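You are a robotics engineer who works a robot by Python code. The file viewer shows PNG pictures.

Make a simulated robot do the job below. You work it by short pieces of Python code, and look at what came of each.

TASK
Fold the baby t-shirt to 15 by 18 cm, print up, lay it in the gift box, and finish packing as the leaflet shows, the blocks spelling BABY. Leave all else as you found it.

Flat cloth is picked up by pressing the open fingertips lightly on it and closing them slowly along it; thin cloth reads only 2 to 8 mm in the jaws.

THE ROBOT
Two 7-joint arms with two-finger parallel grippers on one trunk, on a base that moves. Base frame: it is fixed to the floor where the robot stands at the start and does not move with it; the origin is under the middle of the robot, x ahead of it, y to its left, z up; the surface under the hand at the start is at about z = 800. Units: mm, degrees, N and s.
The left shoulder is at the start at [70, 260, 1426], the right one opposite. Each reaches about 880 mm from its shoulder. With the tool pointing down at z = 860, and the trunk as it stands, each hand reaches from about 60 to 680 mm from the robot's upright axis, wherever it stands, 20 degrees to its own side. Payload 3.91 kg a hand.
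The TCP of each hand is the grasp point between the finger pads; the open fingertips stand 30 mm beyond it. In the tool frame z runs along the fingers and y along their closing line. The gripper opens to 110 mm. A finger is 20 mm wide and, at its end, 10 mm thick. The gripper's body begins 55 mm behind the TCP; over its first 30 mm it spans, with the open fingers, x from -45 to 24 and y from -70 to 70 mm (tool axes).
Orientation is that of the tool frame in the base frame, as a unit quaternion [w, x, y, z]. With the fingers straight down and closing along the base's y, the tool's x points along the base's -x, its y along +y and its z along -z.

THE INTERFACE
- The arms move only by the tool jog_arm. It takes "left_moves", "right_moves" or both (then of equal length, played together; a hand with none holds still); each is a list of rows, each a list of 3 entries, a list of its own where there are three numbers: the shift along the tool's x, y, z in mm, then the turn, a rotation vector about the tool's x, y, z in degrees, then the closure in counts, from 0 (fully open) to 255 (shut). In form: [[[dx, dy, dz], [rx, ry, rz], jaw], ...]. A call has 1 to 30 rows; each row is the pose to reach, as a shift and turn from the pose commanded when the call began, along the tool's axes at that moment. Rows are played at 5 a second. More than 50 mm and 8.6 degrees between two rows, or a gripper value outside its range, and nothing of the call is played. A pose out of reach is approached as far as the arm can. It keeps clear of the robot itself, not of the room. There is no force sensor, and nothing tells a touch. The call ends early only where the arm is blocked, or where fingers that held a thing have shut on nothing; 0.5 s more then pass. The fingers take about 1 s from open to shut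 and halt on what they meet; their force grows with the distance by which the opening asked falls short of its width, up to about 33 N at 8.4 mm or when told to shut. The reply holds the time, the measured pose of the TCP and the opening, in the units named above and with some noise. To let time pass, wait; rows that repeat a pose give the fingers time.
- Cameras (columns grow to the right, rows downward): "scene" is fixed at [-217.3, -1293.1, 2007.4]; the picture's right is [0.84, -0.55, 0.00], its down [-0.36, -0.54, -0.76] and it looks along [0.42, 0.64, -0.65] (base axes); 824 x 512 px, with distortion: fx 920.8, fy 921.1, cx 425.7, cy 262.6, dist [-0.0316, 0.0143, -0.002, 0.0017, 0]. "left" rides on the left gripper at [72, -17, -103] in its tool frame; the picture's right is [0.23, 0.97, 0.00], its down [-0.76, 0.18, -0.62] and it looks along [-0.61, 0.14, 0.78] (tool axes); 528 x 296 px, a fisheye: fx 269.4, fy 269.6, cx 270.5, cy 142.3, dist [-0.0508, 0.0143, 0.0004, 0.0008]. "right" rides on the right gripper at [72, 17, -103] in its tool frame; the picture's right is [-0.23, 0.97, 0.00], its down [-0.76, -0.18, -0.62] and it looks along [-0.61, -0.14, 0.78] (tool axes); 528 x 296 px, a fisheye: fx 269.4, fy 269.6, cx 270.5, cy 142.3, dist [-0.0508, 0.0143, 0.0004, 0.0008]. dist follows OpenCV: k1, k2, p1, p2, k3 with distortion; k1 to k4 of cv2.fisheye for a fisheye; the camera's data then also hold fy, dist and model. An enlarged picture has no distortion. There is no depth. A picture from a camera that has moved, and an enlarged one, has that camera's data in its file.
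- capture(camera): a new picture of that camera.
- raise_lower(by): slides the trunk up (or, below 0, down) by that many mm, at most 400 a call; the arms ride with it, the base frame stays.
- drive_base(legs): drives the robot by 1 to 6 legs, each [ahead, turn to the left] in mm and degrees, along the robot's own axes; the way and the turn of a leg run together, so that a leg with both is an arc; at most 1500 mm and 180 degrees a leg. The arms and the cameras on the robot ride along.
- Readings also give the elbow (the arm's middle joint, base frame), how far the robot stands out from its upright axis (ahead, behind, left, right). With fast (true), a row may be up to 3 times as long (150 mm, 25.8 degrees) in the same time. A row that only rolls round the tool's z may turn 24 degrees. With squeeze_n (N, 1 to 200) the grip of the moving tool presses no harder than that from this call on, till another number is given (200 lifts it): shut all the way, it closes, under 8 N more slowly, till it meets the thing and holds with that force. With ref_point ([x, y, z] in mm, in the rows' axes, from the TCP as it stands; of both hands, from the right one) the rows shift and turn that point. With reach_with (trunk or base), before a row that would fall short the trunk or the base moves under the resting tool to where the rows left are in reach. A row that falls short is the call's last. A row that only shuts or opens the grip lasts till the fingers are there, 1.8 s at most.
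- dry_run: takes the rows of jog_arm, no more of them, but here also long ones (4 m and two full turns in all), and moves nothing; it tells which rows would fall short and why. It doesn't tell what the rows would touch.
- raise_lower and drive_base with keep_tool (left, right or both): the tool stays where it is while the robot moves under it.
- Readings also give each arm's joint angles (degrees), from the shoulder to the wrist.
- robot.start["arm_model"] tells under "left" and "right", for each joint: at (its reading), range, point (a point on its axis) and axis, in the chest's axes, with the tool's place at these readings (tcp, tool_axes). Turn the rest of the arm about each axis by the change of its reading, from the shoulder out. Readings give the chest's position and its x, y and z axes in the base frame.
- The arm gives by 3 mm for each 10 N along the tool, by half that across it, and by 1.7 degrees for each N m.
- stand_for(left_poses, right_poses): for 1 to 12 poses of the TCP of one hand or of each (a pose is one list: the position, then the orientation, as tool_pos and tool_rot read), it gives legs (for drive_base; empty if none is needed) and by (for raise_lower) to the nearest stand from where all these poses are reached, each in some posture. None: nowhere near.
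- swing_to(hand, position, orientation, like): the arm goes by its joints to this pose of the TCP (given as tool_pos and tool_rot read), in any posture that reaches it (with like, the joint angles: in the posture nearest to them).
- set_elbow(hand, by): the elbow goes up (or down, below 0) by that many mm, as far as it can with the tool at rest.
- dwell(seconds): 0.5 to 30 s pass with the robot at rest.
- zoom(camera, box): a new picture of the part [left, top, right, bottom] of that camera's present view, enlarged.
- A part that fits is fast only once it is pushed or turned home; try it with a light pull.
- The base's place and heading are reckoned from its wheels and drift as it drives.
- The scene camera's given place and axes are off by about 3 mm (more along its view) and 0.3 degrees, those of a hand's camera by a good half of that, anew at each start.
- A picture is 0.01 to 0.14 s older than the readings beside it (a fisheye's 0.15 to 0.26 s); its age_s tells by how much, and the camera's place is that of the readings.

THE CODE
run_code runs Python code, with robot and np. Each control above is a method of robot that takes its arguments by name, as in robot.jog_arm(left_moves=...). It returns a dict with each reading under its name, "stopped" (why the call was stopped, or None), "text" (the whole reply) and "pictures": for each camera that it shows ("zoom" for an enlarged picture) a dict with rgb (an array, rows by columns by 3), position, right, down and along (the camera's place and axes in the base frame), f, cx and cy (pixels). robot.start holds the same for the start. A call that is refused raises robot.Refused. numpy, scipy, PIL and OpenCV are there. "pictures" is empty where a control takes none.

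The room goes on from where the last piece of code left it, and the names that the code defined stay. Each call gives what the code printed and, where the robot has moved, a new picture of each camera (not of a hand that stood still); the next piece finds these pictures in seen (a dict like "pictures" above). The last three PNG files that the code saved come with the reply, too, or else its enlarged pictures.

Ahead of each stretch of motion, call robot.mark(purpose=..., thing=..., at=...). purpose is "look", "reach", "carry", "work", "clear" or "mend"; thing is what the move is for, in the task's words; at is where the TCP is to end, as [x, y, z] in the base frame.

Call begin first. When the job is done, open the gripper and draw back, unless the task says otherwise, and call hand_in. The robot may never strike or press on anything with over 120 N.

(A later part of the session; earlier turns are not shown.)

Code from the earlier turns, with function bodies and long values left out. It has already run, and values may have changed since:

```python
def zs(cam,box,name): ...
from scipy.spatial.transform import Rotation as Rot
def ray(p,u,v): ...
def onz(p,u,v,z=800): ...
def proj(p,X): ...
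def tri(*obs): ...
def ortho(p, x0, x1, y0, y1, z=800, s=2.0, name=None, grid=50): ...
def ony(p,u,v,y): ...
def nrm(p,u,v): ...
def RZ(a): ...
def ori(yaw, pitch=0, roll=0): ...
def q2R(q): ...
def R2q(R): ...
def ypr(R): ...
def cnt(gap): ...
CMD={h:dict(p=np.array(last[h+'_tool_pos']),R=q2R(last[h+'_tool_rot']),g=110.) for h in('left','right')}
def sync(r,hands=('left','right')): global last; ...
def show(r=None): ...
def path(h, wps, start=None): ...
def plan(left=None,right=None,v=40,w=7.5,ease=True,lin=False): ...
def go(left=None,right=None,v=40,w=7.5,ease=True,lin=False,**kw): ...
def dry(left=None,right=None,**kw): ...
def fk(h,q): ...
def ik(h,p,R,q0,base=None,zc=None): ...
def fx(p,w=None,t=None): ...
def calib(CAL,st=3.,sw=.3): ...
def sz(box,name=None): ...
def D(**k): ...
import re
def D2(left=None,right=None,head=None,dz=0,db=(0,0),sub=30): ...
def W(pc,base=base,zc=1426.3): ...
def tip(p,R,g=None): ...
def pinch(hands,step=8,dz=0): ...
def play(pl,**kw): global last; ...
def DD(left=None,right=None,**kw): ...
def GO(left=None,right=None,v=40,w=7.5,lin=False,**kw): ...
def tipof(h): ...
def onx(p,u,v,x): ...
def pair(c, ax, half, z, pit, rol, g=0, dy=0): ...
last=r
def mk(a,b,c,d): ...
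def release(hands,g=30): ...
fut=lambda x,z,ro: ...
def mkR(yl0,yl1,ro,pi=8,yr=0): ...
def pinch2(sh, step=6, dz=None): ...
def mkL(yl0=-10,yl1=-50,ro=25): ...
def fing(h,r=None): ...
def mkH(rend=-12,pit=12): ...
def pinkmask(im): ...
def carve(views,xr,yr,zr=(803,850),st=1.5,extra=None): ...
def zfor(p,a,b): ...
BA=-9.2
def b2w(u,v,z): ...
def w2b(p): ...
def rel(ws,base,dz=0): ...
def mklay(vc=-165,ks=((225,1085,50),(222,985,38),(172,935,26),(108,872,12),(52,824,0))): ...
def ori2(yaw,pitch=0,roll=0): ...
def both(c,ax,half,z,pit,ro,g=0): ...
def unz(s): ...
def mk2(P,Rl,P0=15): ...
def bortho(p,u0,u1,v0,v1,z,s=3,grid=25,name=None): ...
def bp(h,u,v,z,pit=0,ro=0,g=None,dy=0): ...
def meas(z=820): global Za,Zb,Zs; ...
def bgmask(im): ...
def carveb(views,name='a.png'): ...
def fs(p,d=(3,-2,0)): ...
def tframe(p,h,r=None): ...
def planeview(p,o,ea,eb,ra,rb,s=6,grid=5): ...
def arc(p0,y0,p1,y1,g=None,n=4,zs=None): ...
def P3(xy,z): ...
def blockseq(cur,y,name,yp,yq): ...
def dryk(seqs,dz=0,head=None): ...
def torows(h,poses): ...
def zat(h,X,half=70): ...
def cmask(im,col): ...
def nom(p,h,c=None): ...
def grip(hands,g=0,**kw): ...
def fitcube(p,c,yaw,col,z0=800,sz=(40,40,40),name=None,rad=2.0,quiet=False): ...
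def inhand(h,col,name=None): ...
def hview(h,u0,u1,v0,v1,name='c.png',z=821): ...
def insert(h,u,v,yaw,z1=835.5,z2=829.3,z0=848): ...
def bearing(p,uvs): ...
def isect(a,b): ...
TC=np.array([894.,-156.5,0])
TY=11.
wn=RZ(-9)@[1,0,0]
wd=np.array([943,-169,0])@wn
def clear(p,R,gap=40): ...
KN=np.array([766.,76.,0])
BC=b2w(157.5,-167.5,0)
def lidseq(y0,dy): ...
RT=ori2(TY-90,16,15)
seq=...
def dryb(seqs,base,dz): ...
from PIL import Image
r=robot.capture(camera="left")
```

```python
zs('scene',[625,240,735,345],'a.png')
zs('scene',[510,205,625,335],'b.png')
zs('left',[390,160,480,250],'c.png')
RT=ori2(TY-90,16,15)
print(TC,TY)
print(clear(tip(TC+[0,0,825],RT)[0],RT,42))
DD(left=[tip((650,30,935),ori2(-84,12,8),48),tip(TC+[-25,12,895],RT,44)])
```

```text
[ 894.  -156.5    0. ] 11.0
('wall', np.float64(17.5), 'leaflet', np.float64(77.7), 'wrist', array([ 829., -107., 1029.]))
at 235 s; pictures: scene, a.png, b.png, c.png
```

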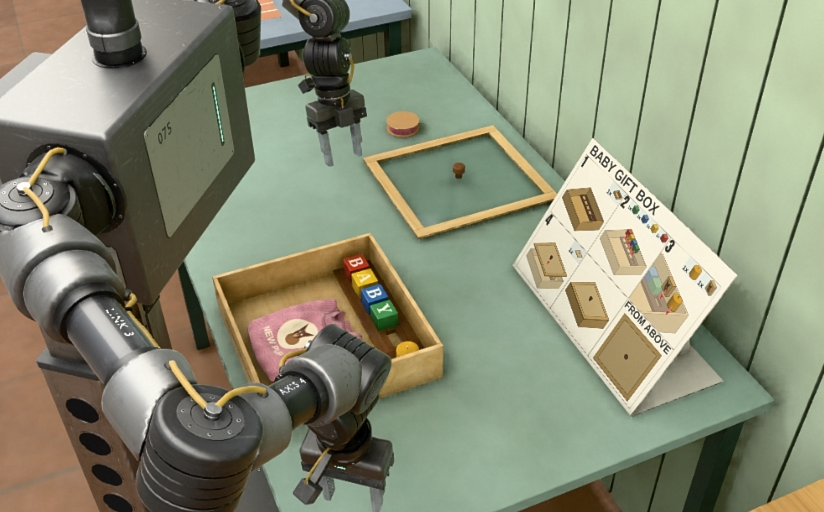

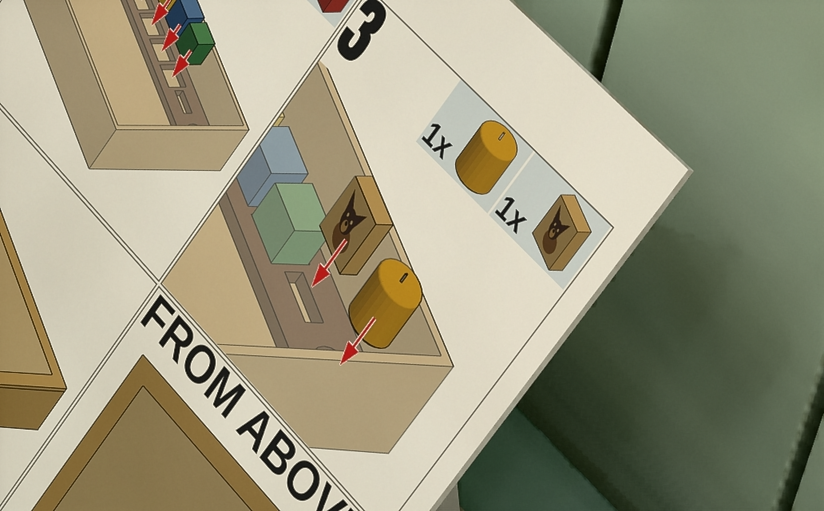

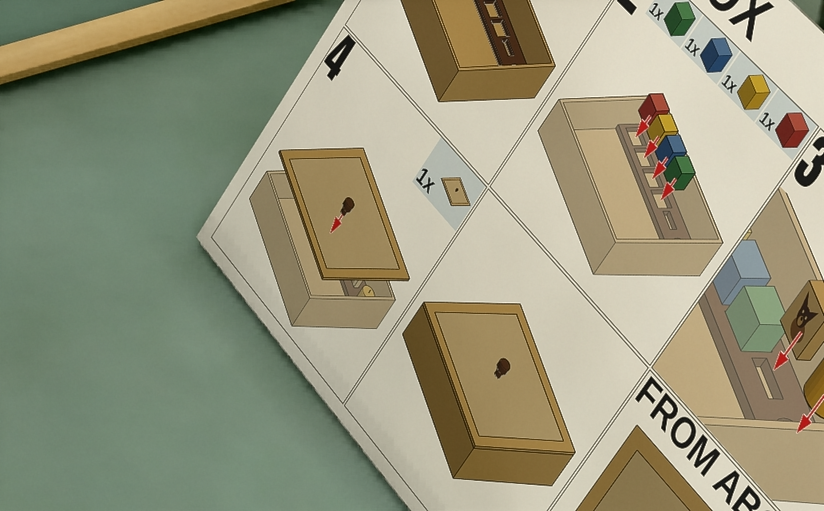

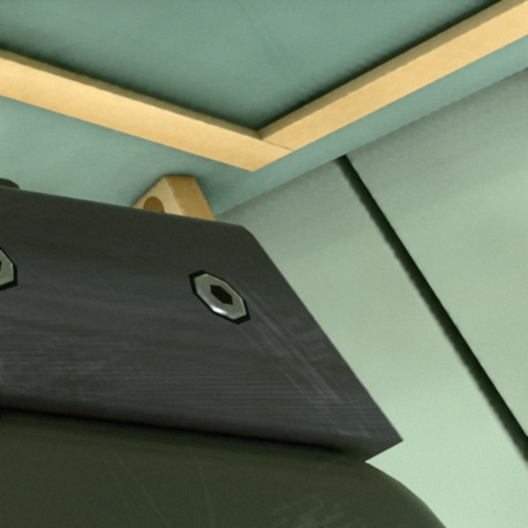

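```python
robot.mark(purpose="reach",thing="dog tile",at=[float(x) for x in tip(TC+[0,0,825],RT)[0]])
GO(left=[tip((650,30,935),ori2(-84,12,8),48),tip(TC+[-28,22,895],RT,44)])
show()
T1=nom(robot.zoom(camera='left',box=[190,20,350,180])['pictures']['zoom'],'left');Image.fromarray(T1['rgb']).save('a.png')
```

```text
left [ 857.1 -127.3  923.4] ypr [-83.4  15.5  15.7] gap 46.0 q [78.8, 62.7, -116.3, 63.4, -33.8, 3.6, 65.4] elb [617.0, 51.0, 1297.0]
right [  98.9 -623.6  973.7] ypr [40.5  4.2  0.2] gap 58.2 q [87.2, 40.3, -111.5, 118.2, -66.0, -11.6, 75.9] elb [-109.0, -739.0, 1323.0]
t 238.0 base [6.7, -135.2, -48.6] chest [6.2, -137.8, 1348.9] stopped None
at 238 s; pictures: scene, left, a.png
```

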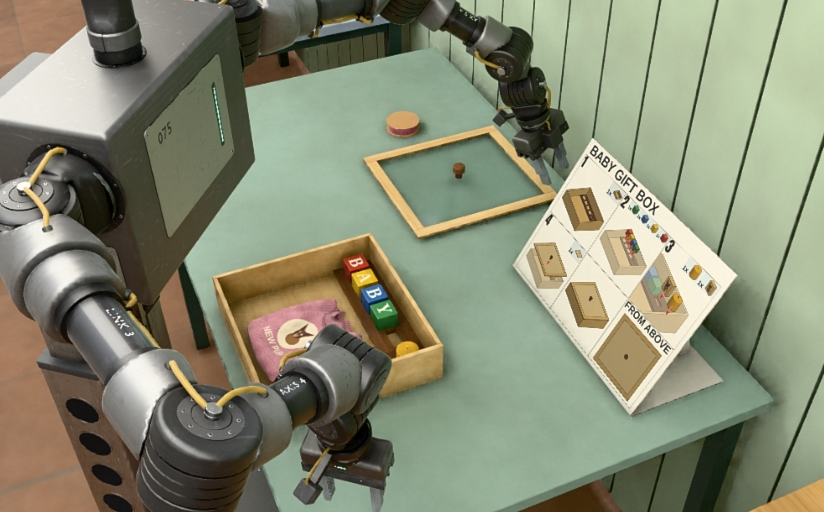

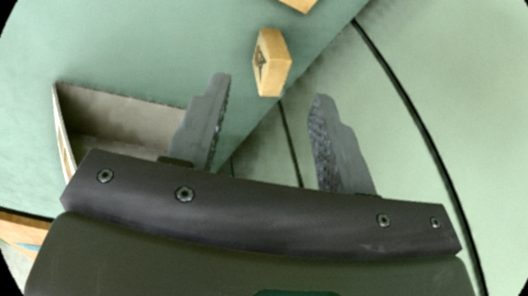

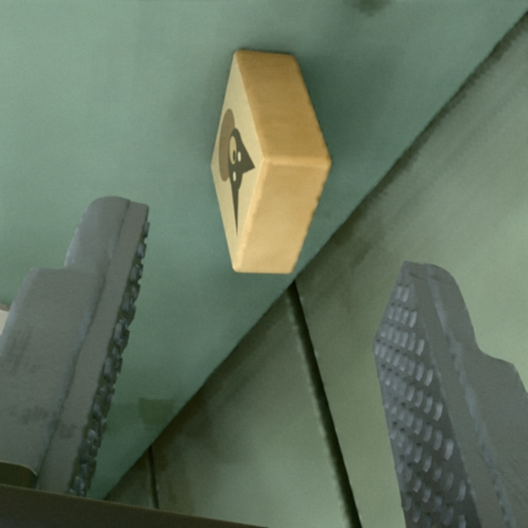

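```python
from scipy.optimize import least_squares
obs={(-1,1,0):(234,50),(1,1,0):(295,54),(-1,1,1):(263,157),(1,1,1):(333,162),(-1,-1,1):(233,271),(1,-1,1):(293,274),(-1,-1,0):(210,163)}
def tp(x,k): return np.array([x[0],x[1],800])+RZ(x[2])@np.array([k[0]*x[3]/2,k[1]*x[4]/2,k[2]*x[5]])
def res(x): return np.concatenate([proj(T1,tp(x,k)[None])[0]-np.array(v) for k,v in obs.items()])
s=least_squares(res,[894,-156,11,18,40,45]);print(s.x.round(1),s.fun.round(1))
s2=least_squares(lambda x:res(list(x)+[18,40,45]),[894,-156,11]);print(s2.x.round(1),s2.fun.round(1))
for uv in [(527,10),(297,280),(150,447)]: print(onz(T1,uv,800))
print(wd,wn)
```

```text
[ 892.8 -161.4   10.7   17.8   39.1   45. ] [-1.1 -1.6 -0.3  0.7  1.5  0.9 -0.   0.1  0.5  0.1  0.2 -1.9 -1.1  1.6]
[ 892.8 -161.6   10.9] [-1.4 -2.4  0.4 -0.2  1.2  0.1  0.7 -0.8 -0.   1.8  0.4 -0.4 -1.5  3.3]
Traceback (most recent call last):
  File "code115", line 8, in <module>
    for uv in [(527,10),(297,280),(150,447)]: print(onz(T1,uv,800))
                                                    ~~~^^^^^^^^^^^
  File "code4", line 17, in onz
    o,d=ray(p,u,v); return o+d*(z-o[2])/d[2]
        ~~~^^^^^^^
  File "code4", line 7, in ray
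    pt=np.array([[[u,v]]],float)
ValueError: setting an array element with a sequence. The requested array has an inhomogeneous shape after 3 dimensions. The detected shape was (1, 1, 2) + inhomogeneous part.
at 238 s; pictures: none, as the robot has not moved
```

```python
E=[onz(T1,*uv,800) for uv in [(527,10),(297,280),(150,447)]]
print(np.round(E,1),[round(e@wn-wd,1) for e in E],wd,wn)
TC=np.array([892.8,-161.5,0])
for roll in (12,15): 
    R=ori2(TY-90,16,roll);print(roll,clear(tip(TC+[0,0,825],R)[0],R,44))
```

```text
[[ 956.5 -108.7  800. ]
 [ 939.4 -224.7  800. ]
 [ 918.8 -348.4  800. ]] [np.float64(3.9), np.float64(5.1), np.float64(4.2)] 957.827529773014 [ 1.  -0.2  0. ]
12 ('wall', np.float64(13.0), 'leaflet', np.float64(75.9), 'wrist', array([ 838., -110., 1032.]))
15 ('wall', np.float64(17.9), 'leaflet', np.float64(72.6), 'wrist', array([ 828., -112., 1029.]))
at 238 s; pictures: none, as the robot has not moved
```

```python
RT=ori2(TY-90,16,13)
et=RZ(TY)@np.array([1,0,0.]);ew=RZ(TY)@np.array([0,1,0.])
G=TC-3*et-3*ew+[0,0,822]
print(clear(tip(G,RT)[0],RT,46))
robot.mark(purpose="reach",thing="dog tile",at=[float(x) for x in tip(G,RT)[0]])
GO(left=[tip(G-38*RT[:,2],RT,44),tip(G,RT,44)],v=16)
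T2=nom(robot.zoom(camera='left',box=[190,20,350,180])['pictures']['zoom'],'left');Image.fromarray(T2['rgb']).save('a.png')
show()
```

```text
('wall', np.float64(16.4), 'leaflet', np.float64(70.9), 'wrist', array([ 832., -115., 1028.]))
left [ 882.  -158.4  850.7] ypr [-82.9  15.3  13.6] gap 46.0 q [65.5, 45.2, -115.8, 30.6, -27.8, 20.8, 65.0] elb [603.0, -46.0, 1218.0]
right [  98.8 -623.6  973.7] ypr [40.5  4.2  0.2] gap 58.2 q [87.2, 40.3, -111.5, 118.1, -66.0, -11.6, 75.9] elb [-109.0, -739.0, 1323.0]
t 239.8 base [6.7, -135.2, -48.6] chest [6.2, -137.8, 1348.9] stopped None
at 240 s; pictures: scene, left, a.png
```

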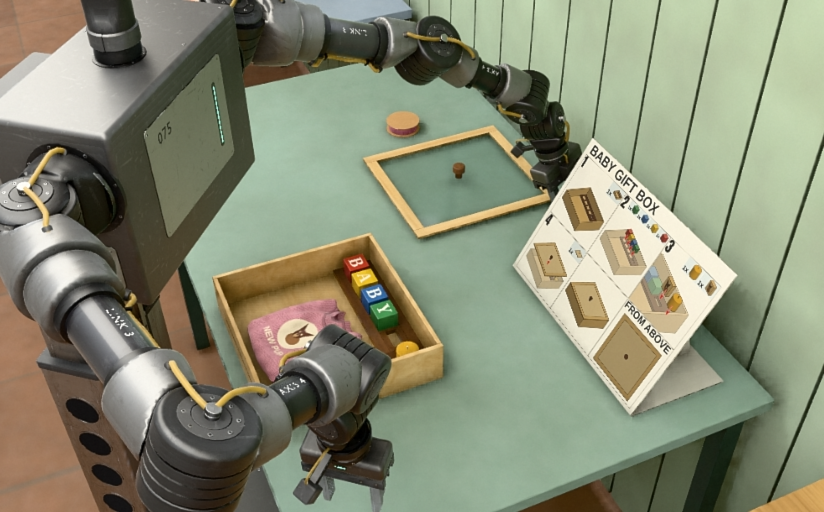

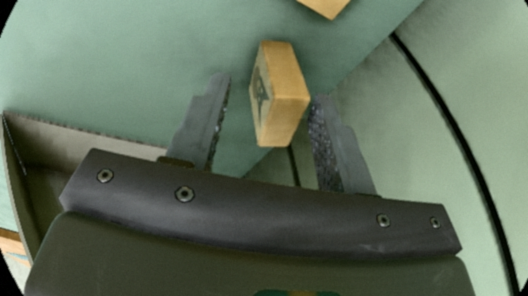

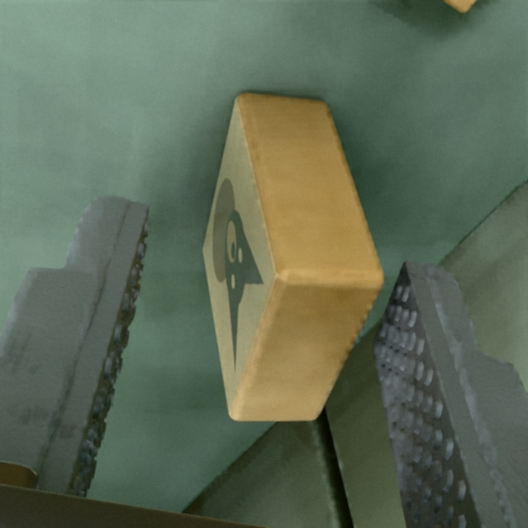

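```python
grip(['left'],0,squeeze_n=18)
show()
T3=nom(robot.zoom(camera='left',box=[190,20,350,180])['pictures']['zoom'],'left');Image.fromarray(T3['rgb']).save('a.png')
```

```text
left [ 882.4 -158.2  850.8] ypr [-82.9  15.3  13.6] gap 17.5 q [65.4, 45.0, -115.8, 30.1, -27.9, 21.2, 64.9] elb [602.0, -47.0, 1217.0]
right [  98.8 -623.4  973.7] ypr [40.5  4.2  0.2] gap 58.2 q [87.2, 40.3, -111.5, 118.1, -66.0, -11.6, 75.9] elb [-109.0, -739.0, 1323.0]
t 241.7 base [6.7, -135.2, -48.6] chest [6.2, -137.5, 1348.9] stopped None
at 242 s; pictures: scene, left, a.png
```

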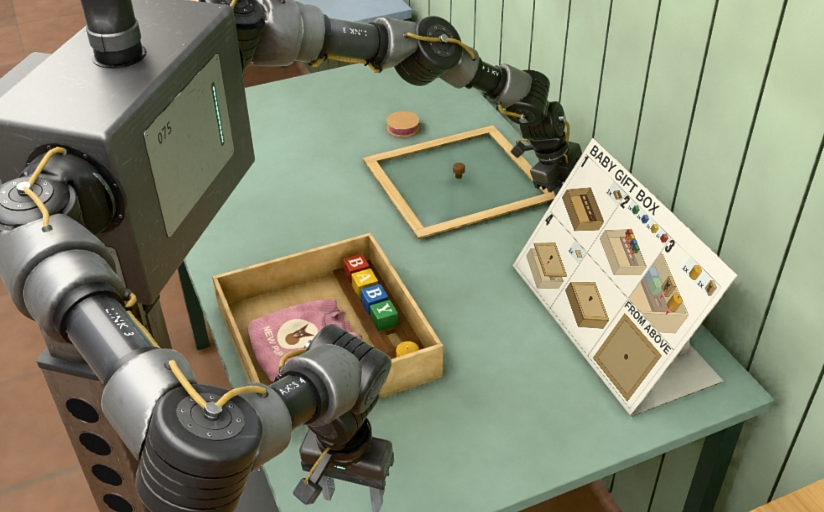

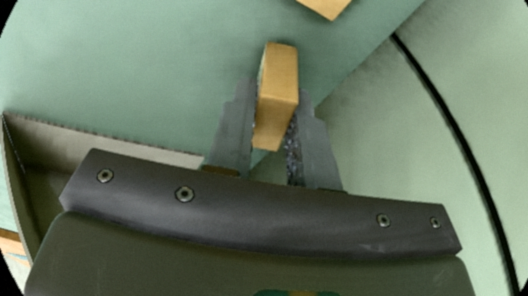

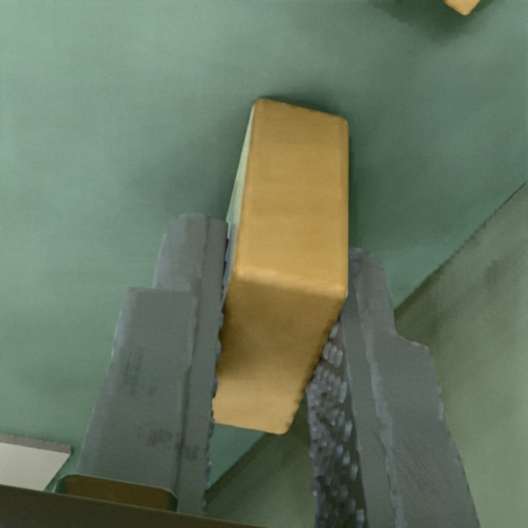

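```python
RS=ori2(BA-90,16,0)
seq=[tip(G+[-4,3,25],RT,0),tip(TC+[-25,14,900],RT,0),tip((680,-110,935),ori2(-88,16,7),0),tip(b2w(300,-215,925),RS,0),tip(b2w(269,-230,895),RS,0)]
print(DD(left=seq))
robot.mark(purpose="carry",thing="dog tile",at=[float(x) for x in tip(b2w(269,-231,831),RS)[0]])
GO(left=seq,v=36)
show()
T4=nom(robot.zoom(camera='left',box=[190,-10,350,150])['pictures']['zoom'],'left');Image.fromarray(T4['rgb']).save('a.png')
bortho(T4,230,320,-290,-170,821,s=8,grid=10,name='b.png')
```

```text
True
left [ 376.8 -275.7  923.8] ypr [-98.9  16.1   0.2] gap 17.5 q [77.1, 36.0, -119.7, 131.1, -51.1, -41.7, 121.4] elb [603.0, -119.0, 1263.0]
right [  98.9 -623.4  973.9] ypr [40.5  4.2  0.2] gap 58.2 q [87.1, 40.3, -111.5, 118.1, -66.0, -11.6, 75.9] elb [-109.0, -739.0, 1323.0]
t 246.0 base [6.7, -135.2, -48.6] chest [6.2, -137.5, 1349.5] stopped None
Traceback (most recent call last):
  File "code119", line 8, in <module>
    T4=nom(robot.zoom(camera='left',box=[190,-10,350,150])['pictures']['zoom'],'left');Image.fromarray(T4['rgb']).save('a.png')
           ~~~~~~~~~~^^^^^^^^^^^^^^^^^^^^^^^^^^^^^^^^^^^^^
Refused: -10 is not a number from 0 to 296
at 246 s; pictures: scene, left
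```

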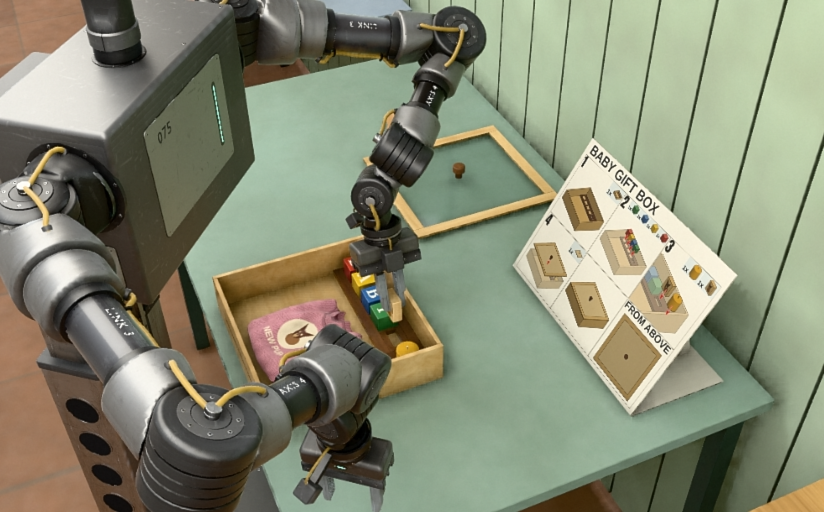

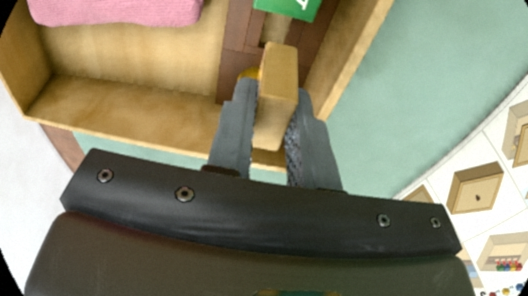

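```python
T4=nom(robot.zoom(camera='left',box=[190,0,350,160])['pictures']['zoom'],'left');Image.fromarray(T4['rgb']).save('a.png')
T5=nom(robot.zoom(camera='left',box=[230,0,330,60])['pictures']['zoom'],'left');Image.fromarray(T5['rgb']).save('c.png')
bortho(T5,230,320,-280,-180,821,s=8,grid=10,name='b.png')
```

```text
at 246 s; pictures: a.png, c.png, b.png
```

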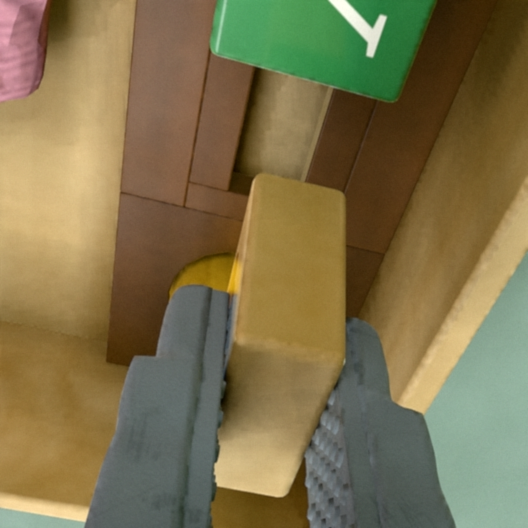

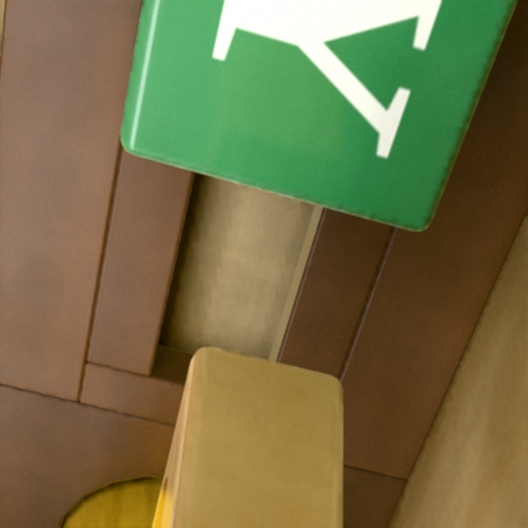

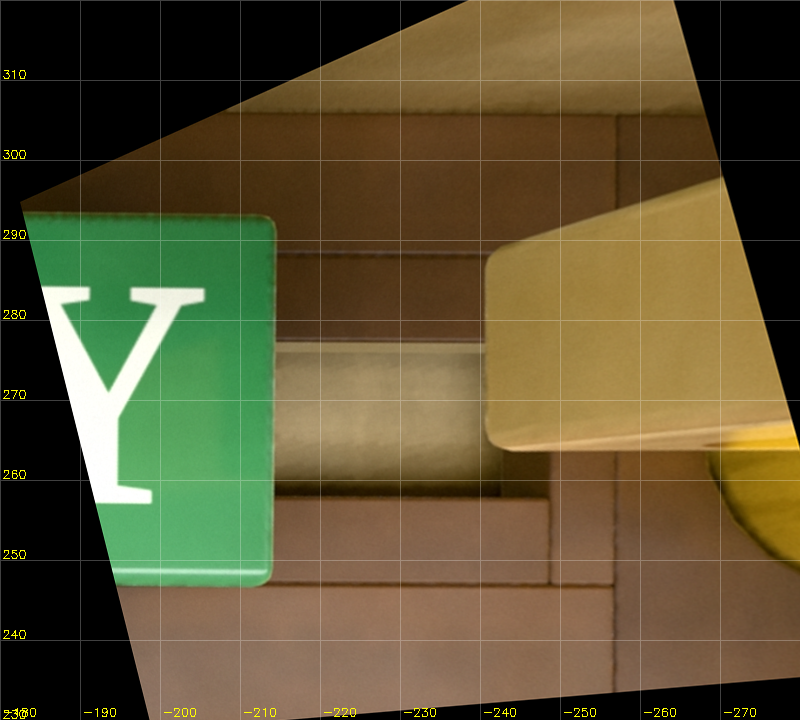

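```python
obs={(-1,1,0):(255,171),(1,1,0):(347,190),(-1,1,1):(232,340),(1,1,1):(346,361),(1,-1,1):(287,500),(-1,-1,1):(212,487)}
def tp2(x,k):
    Rm=RZ(BA+x[5])@Rot.from_euler('x',x[3],degrees=True).as_matrix()@Rot.from_euler('y',x[4],degrees=True).as_matrix()
    return b2w(*x[:3])+Rm@np.array([k[0]*17.8/2,k[1]*39.5/2,k[2]*45])
def res(x): return np.concatenate([proj(T4,tp2(x,k)[None])[0]-np.array(v) for k,v in obs.items()])
s=least_squares(res,[269,-228,873,0,0,0]);print(s.x.round(1),s.fun.round(1))
s=least_squares(lambda x:res(list(x)+[0,0]),[269,-228,873,0]);print(s.x.round(1),s.fun.round(1))
print(w2b(tipof('left')))
for uv in [(151,375),(192,175),(322,208),(280,360),(87,361),(80,402)]: print(w2b(onz(T5,*uv,821)).round(1))
```

```text
[ 270.1 -226.3  874.4   -0.3   -0.3    2.8] [-0.1  1.1  0.2  0.4  0.4  0.9 -0.3 -0.2  7.2 -0.8 -7.4 -1.7]
[ 269.5 -226.6  874.3   -0.5] [  2.1   0.1   1.1   3.    5.1  -0.5   2.9   1.7   0.4  -0.9 -13.7  -3.8]
[ 269. -230.  895.]
[ 257.9 -248.4  821. ]
[ 257.7 -214.8  821. ]
[ 277.2 -214.7  821. ]
[ 277.8 -240.2  821. ]
[ 247.2 -248.6  821. ]
[ 247.1 -256.7  821. ]
at 246 s; pictures: none, as the robot has not moved
```

```python
del obs[(-1,-1,1)]
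s=least_squares(lambda x:res(list(x)+[0,0]),[269,-228,873,0]);print(s.x.round(1),s.fun.round(1))
GO(left=[tip(b2w(267.2,-231.2,870),RS,0),tip(b2w(267.2,-231.2,848),RS,0)],v=16)
show()
T6=nom(robot.zoom(camera='left',box=[230,0,330,90])['pictures']['zoom'],'left');Image.fromarray(T6['rgb']).save('a.png')
bortho(T6,240,310,-270,-190,821,s=9,grid=10,name='b.png')
```

```text
[ 269.  -225.8  875.    -0.4] [-0.5 -1.7 -0.7  1.4  1.7 -1.   0.6  1.4 -1.8 -0.2]
left [ 374.9 -276.4  877.3] ypr [-99.   16.    0.2] gap 17.5 q [69.3, 36.9, -118.7, 124.0, -44.1, -43.5, 110.1] elb [595.0, -103.0, 1223.0]
right [  98.7 -623.5  973.7] ypr [40.5  4.2  0.2] gap 58.2 q [87.1, 40.3, -111.5, 118.1, -66.0, -11.6, 75.9] elb [-109.0, -739.0, 1323.0]
t 247.2 base [6.7, -135.3, -48.6] chest [6.1, -137.7, 1349.5] stopped None
at 247 s; pictures: scene, left, a.png, b.png
```

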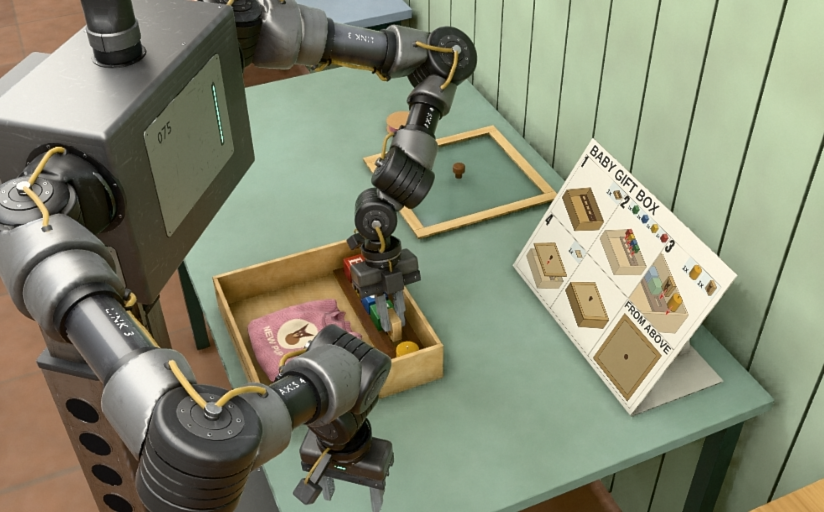

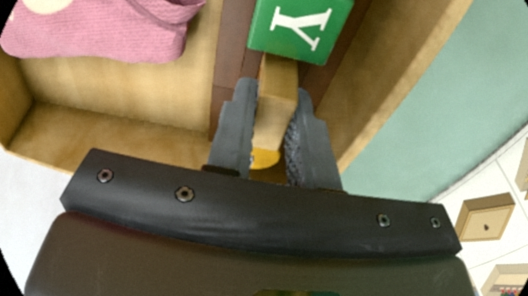

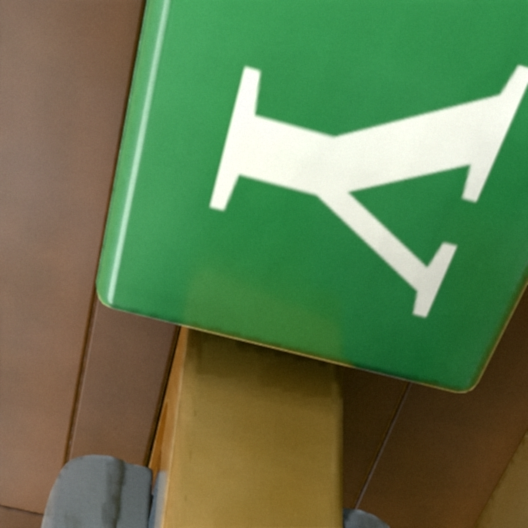

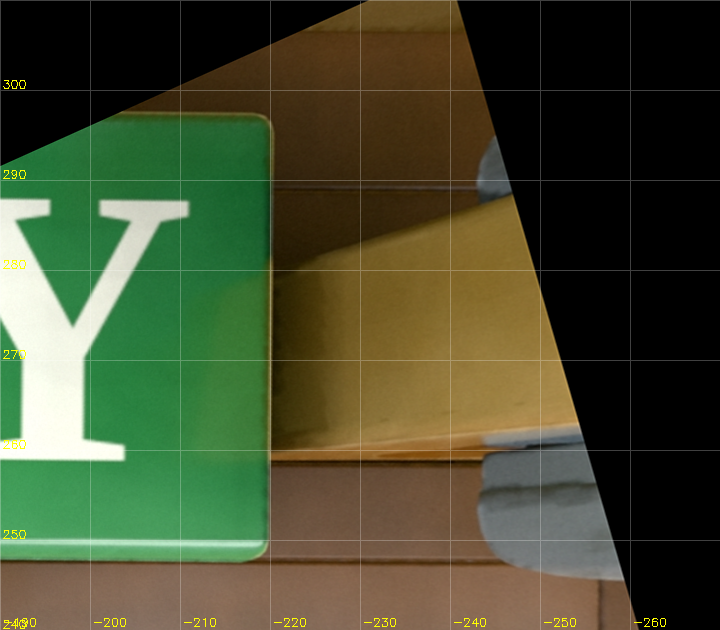

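```python
u,v=268.1,-231.5
GO(left=[tip(b2w(u,v,844),RS,0),tip(b2w(u,v,836.5),RS,0)],v=6)
d=np.array(last['left_tool_pos'])-CMD['left']['p'];print(d)
if d[2]<1.6:
    GO(left=[tip(b2w(u,v,829.0),RS,0)],v=4)
    print(np.array(last['left_tool_pos'])-CMD['left']['p'])
T7=nom(robot.zoom(camera='left',box=[190,0,350,160])['pictures']['zoom'],'left');Image.fromarray(T7['rgb']).save('a.png')
sz([350,280,430,370],'b.png')
```

```text
[-0.5 -1.3  0.6]
[ 0.1 -1.5  1.8]
at 249 s; pictures: scene, left, a.png, b.png
```

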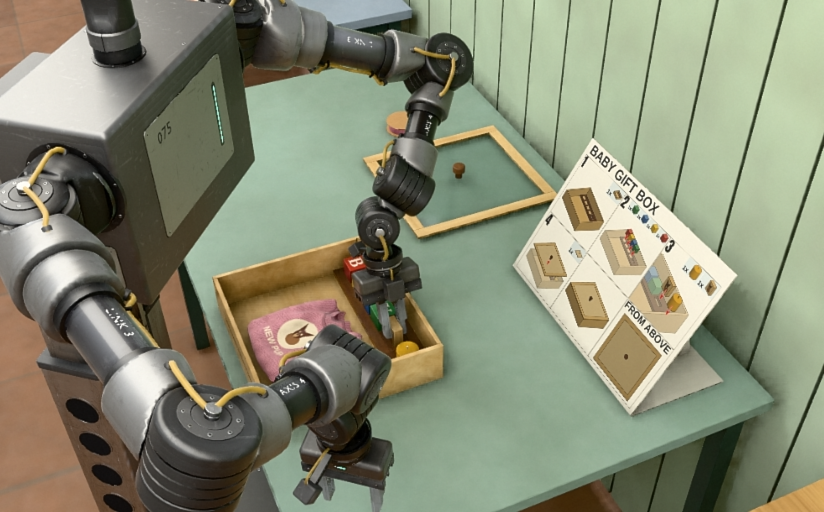

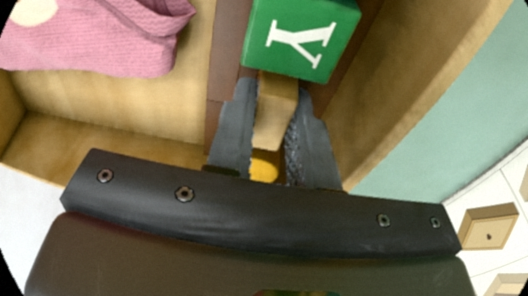

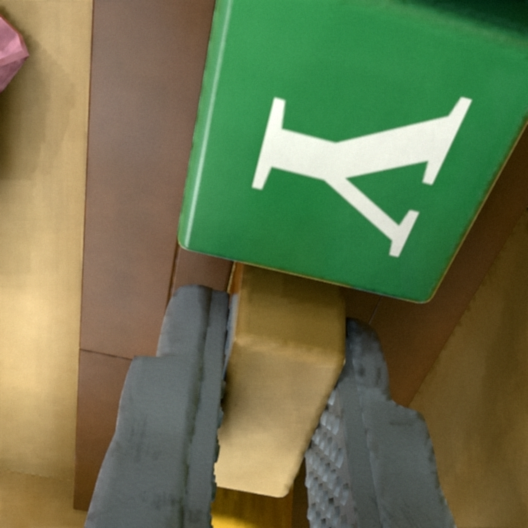

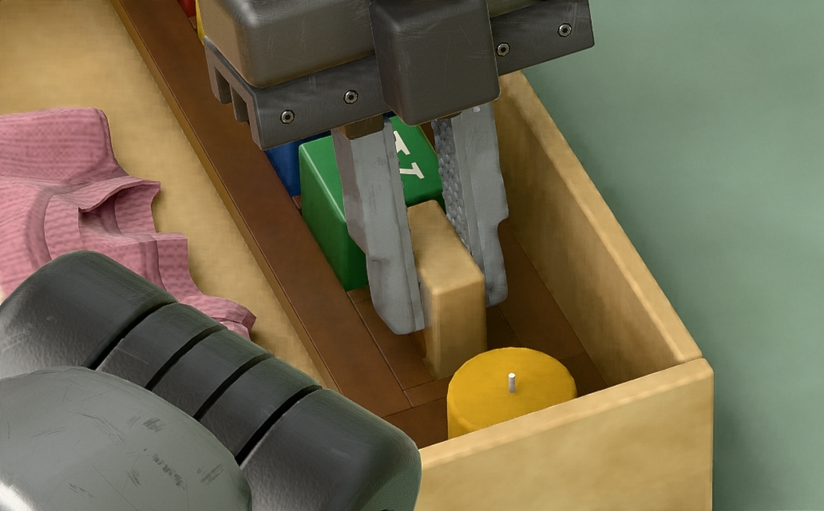

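```python
up=[tip(b2w(268,-225,915),RS)]
for y0,dy in((-99,-90),(-189,90),(-99,90),(-54,-90),(-144,90)):
    print('--',y0,dy)
    for dz in (0,40,75):
        dryk({'left':up+lidseq(y0,dy)},dz)
```

```text
-- -99 -90
0 None left hand would fall short: rows 7..9 (row 7: joint 3, 4 at its end (1 is at the shoulder); short by 43.0 mm and 10.0 degrees; another posture of the arm reaches the last pose; )
40 None left hand would fall short: row 8 (row 8: joint 3, 4 at its end (1 is at the shoulder); short by 180.0 mm and 7.0 degrees; another posture of the arm reaches the last pose; )
75 None every row is in reach
-- -189 90
0 None left hand would fall short: rows 7..9 (row 7: joint 3, 4 at its end (1 is at the shoulder); short by 43.0 mm and 10.0 degrees; another posture of the arm reaches the last pose; )
40 None left hand would fall short: row 8 (row 8: joint 3, 4 at its end (1 is at the shoulder); short by 180.0 mm and 7.0 degrees; another posture of the arm reaches the last pose; )
75 None every row is in reach
-- -99 90
0 None left hand would fall short: rows 7..9 (row 7: joint 3, 4 at its end (1 is at the shoulder); short by 43.0 mm and 10.0 degrees; another posture of the arm reaches the last pose; )
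40 None left hand would fall short: rows 7..9 (row 7: joint 3, 7 at its end (1 is at the shoulder); short by 23.0 mm and 5.0 degrees; another posture of the arm reaches the last pose; )
75 None left hand would fall short: rows 7..9 (row 7: joint 3, 7 at its end (1 is at the shoulder); short by 11.0 mm and 2.0 degrees; another posture of the arm reaches the last pose; )
-- -54 -90
0 None left hand would fall short: rows 7..9 (row 7: joint 3, 4 at its end (1 is at the shoulder); short by 43.0 mm and 10.0 degrees; another posture of the arm reaches the last pose; )
40 None left hand would fall short: row 8 (row 8: joint 3, 4 at its end (1 is at the shoulder); short by 180.0 mm and 7.0 degrees; another posture of the arm reaches the last pose; )
75 None every row is in reach
-- -144 90
0 None left hand would fall short: rows 7..9 (row 7: joint 3, 4 at its end (1 is at the shoulder); short by 43.0 mm and 10.0 degrees; another posture of the arm reaches the last pose; )
40 None left hand would fall short: rows 8..9 (row 8: joint 3, 4 at its end (1 is at the shoulder); short by 180.0 mm and 7.0 degrees; another posture of the arm reaches the last pose; )
75 None left hand would fall short: rows 8..9 (row 8: joint 3, 7 at its end (1 is at the shoulder); short by 117.0 mm and 5.0 degrees; another posture of the arm reaches the last pose; )
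at 249 s; pictures: scene
```

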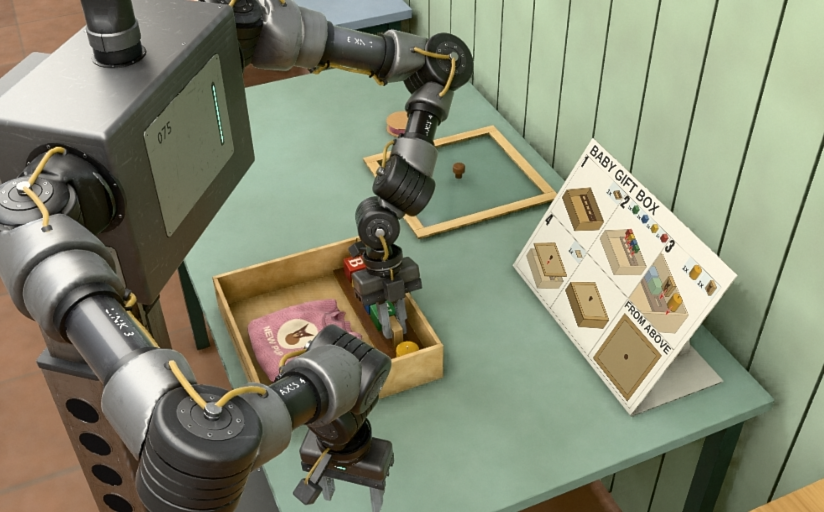

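```python
robot.mark(purpose="clear",thing="dog tile",at=[float(x) for x in tip(b2w(268,-222,910),RS)[0]])
play({'left':[(CMD['left']['p'],CMD['left']['R'],32)]})
GO(left=[tip(b2w(268.1,-229,862),RS,32),tip(b2w(272,-215,915),ori2(BA-90,10,0),36)],v=26)
T8=nom(robot.zoom(camera='left',box=[190,0,350,160])['pictures']['zoom'],'left');Image.fromarray(T8['rgb']).save('a.png')
BX=nom(robot.capture(camera='left')['pictures']['left'],'left')
robot.mark(purpose="reach",thing="lid knob",at=[766,76,852])
GO(left=[tip((560,-90,930),ori(-99),50),tip(KN+[-5,0,895],ori(-99),56)],v=44)
show()
K1=nom(robot.zoom(camera='left',box=[190,0,350,160])['pictures']['zoom'],'left');Image.fromarray(K1['rgb']).save('b.png')
sz([320,235,450,385],'c.png')
```

```text
left [761.   76.7 925.5] ypr [-99.1  -0.1   0.1] gap 55.4 q [84.0, 80.7, -121.1, 73.1, -53.8, 9.0, 35.3] elb [581.0, 161.0, 1322.0]
right [  98.9 -623.4  973.7] ypr [40.5  4.2  0.2] gap 58.2 q [87.3, 40.4, -111.5, 118.3, -66.1, -11.4, 76.0] elb [-109.0, -739.0, 1322.0]
t 254.3 base [6.7, -135.2, -48.6] chest [6.3, -137.5, 1347.5] stopped None
at 254 s; pictures: scene, left, a.png, b.png, c.png
```

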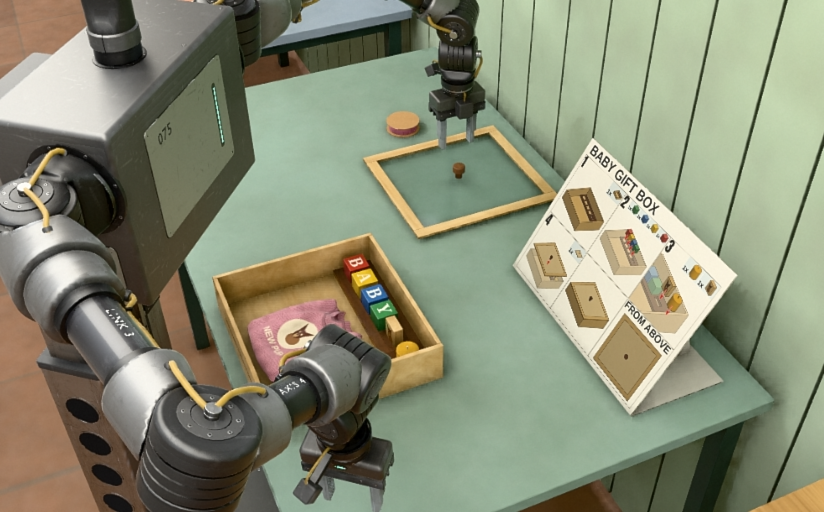

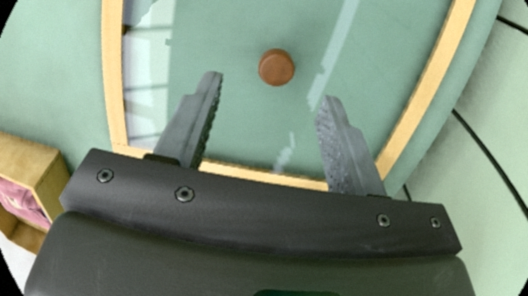

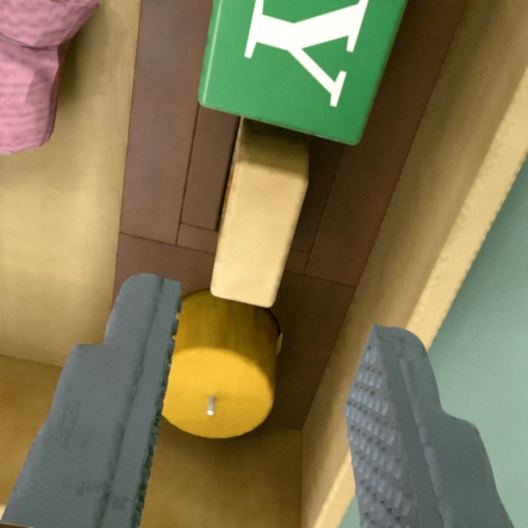

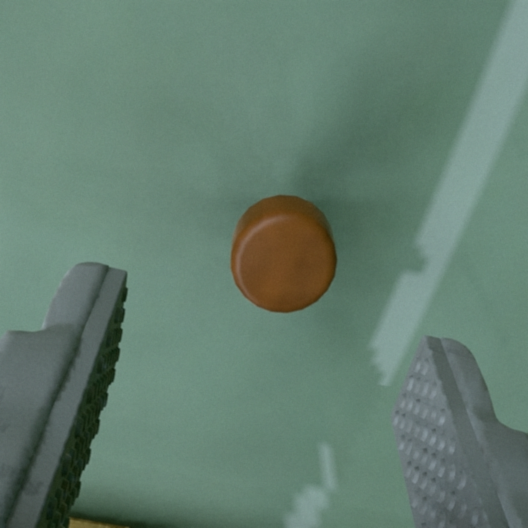

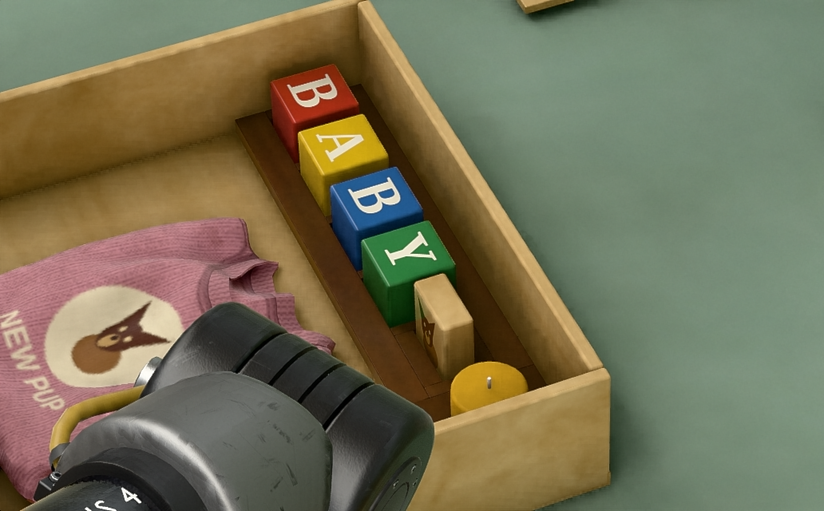

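```python
KF=nom(robot.capture(camera='left')['pictures']['left'],'left')
S1=sz([440,155,480,187],'a.png')
S2=sz([400,205,460,245],'b.png')
bortho(KF,400,820,-60,380,811,s=2,grid=20,name='c.png')
for z in (836,840,844): print(z,onz(K1,284,263,z).round(1), np.linalg.norm(onz(K1,231,262,z-2)-onz(K1,337,264,z-2)))
print(w2b(KN))
```

```text
836 [766.3  68.1 836. ] 28.377354946348746
840 [766.1  69.8 840. ] 27.792254844362187
844 [765.9  71.5 844. ] 27.20715474237563
[596.6 187.8   0. ]
at 254 s; pictures: a.png, b.png, c.png
```

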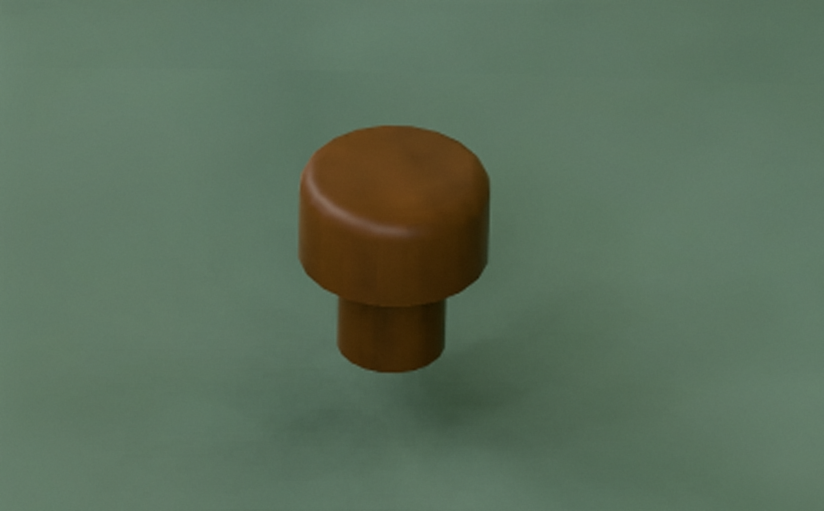

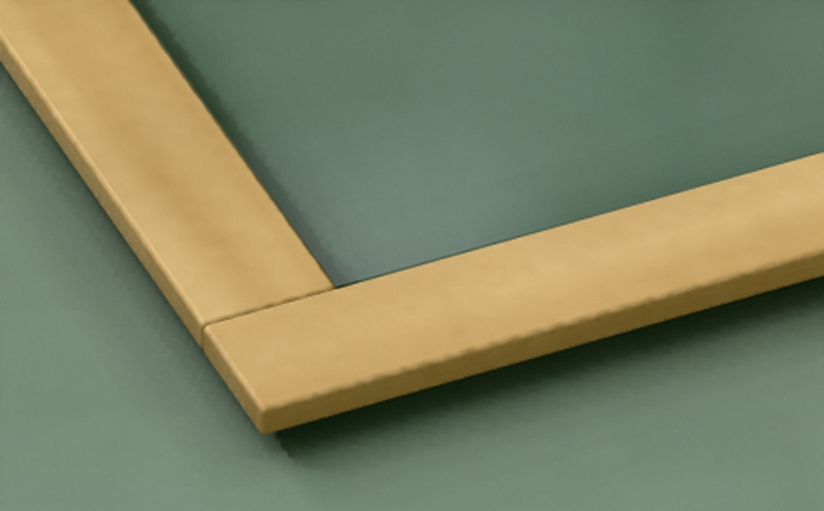

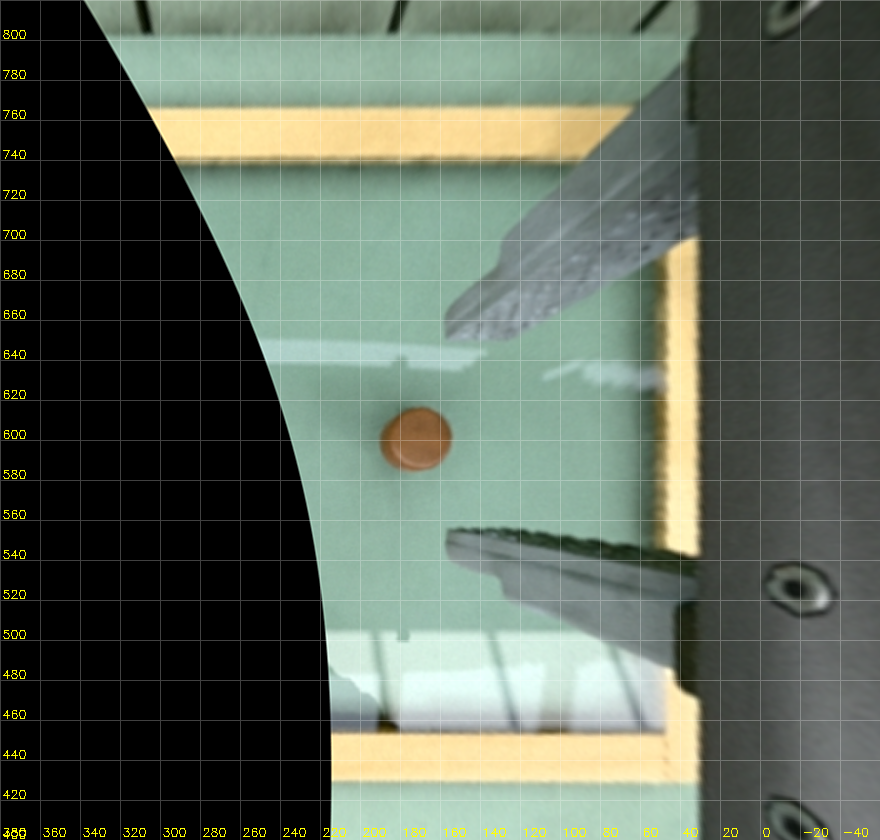

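```python
KN=np.array([765.8,70.2,0])
robot.mark(purpose="reach",thing="lid knob",at=[765.8,70.2,848])
GO(left=[tip(KN+[0,0,855],ori(-99.2),48),tip(KN+[0,0,818],ori(-99.2),48)],v=20)
K2=nom(robot.zoom(camera='left',box=[190,20,350,180])['pictures']['zoom'],'left');Image.fromarray(K2['rgb']).save('a.png')
sz([425,135,495,190],'b.png')
show()
```

```text
left [765.7  70.5 848.6] ypr [-99.1  -0.2  -0. ] gap 47.4 q [68.4, 71.5, -121.6, 62.2, -39.2, 15.1, 39.7] elb [596.0, 116.0, 1279.0]
right [  98.7 -623.4  973.8] ypr [40.5  4.2  0.2] gap 58.2 q [87.3, 40.4, -111.5, 118.3, -66.1, -11.4, 76.0] elb [-109.0, -739.0, 1322.0]
t 255.8 base [6.7, -135.2, -48.6] chest [6.0, -137.5, 1347.5] stopped None
at 256 s; pictures: scene, left, a.png, b.png
```

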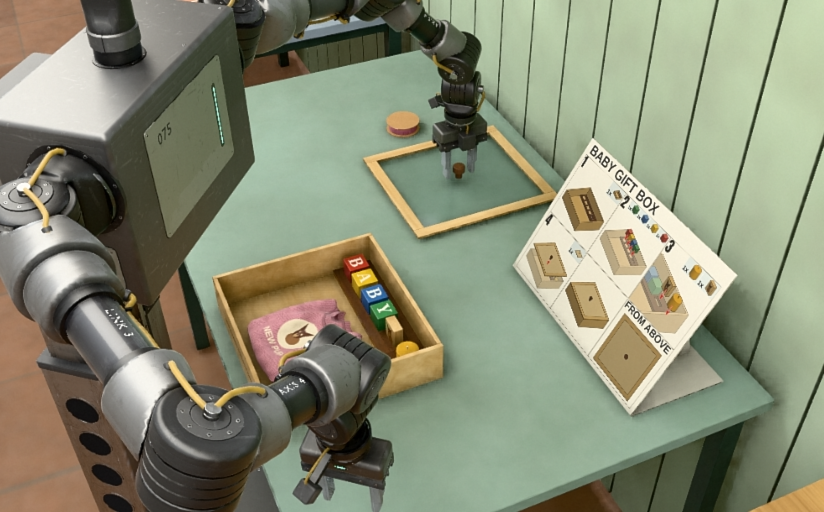

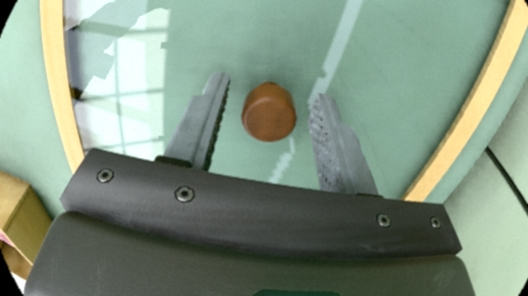

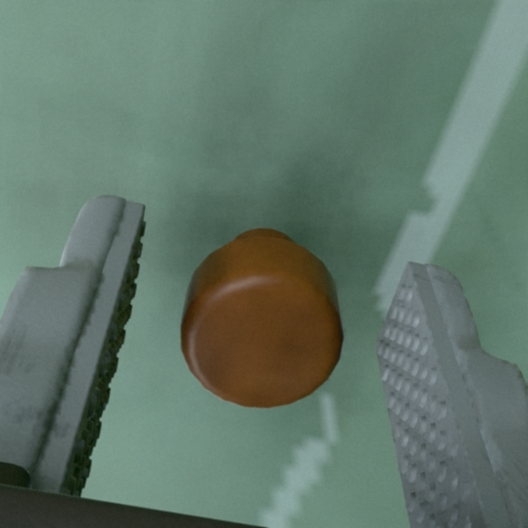

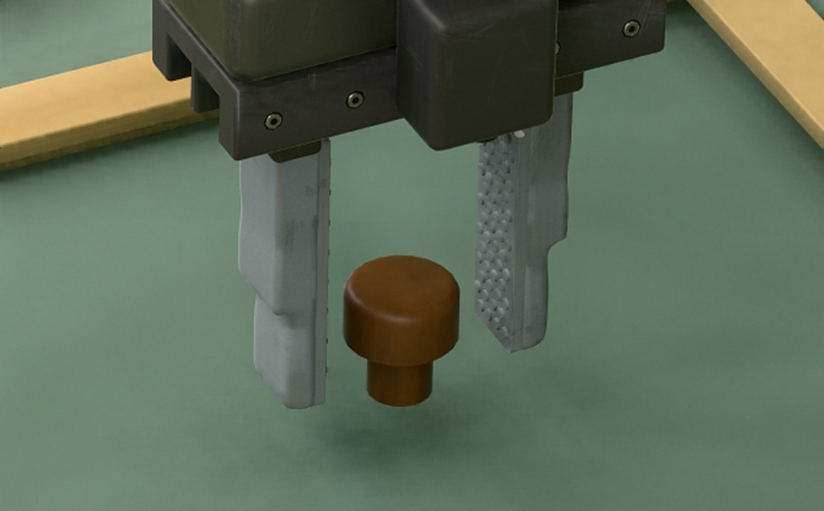

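```python
def fitc(pic,pts,z):
    P=np.array([onz(pic,u,v,z)[:2] for u,v in pts])
    s=least_squares(lambda x:np.linalg.norm(P-x[:2],axis=1)-x[2],[*P.mean(0),14]);return s.x.round(1),np.abs(s.fun).max().round(2)
for z in (837,839,841):
    print(z,fitc(K2,[(181,335),(187,365),(205,389),(232,403),(262,407),(292,402),(320,386),(337,362),(343,335)],z),fitc(K1,[(231,262),(238,289),(257,306),(284,312),(311,305),(330,287),(337,263)],z))
print(CMD['left']['p'],last['left_tool_pos'])
```

```text
837 (array([765.1,  67.4,  14.1]), np.float64(0.18)) (array([766.3,  68.3,  14. ]), np.float64(0.14))
839 (array([765.1,  68.7,  13.8]), np.float64(0.17)) (array([766.1,  69.1,  13.9]), np.float64(0.14))
841 (array([765. ,  70.1,  13.6]), np.float64(0.17)) (array([766. ,  70. ,  13.7]), np.float64(0.14))
[765.8  70.2 848. ] [765.7, 70.5, 848.6]
at 256 s; pictures: none, as the robot has not moved
```

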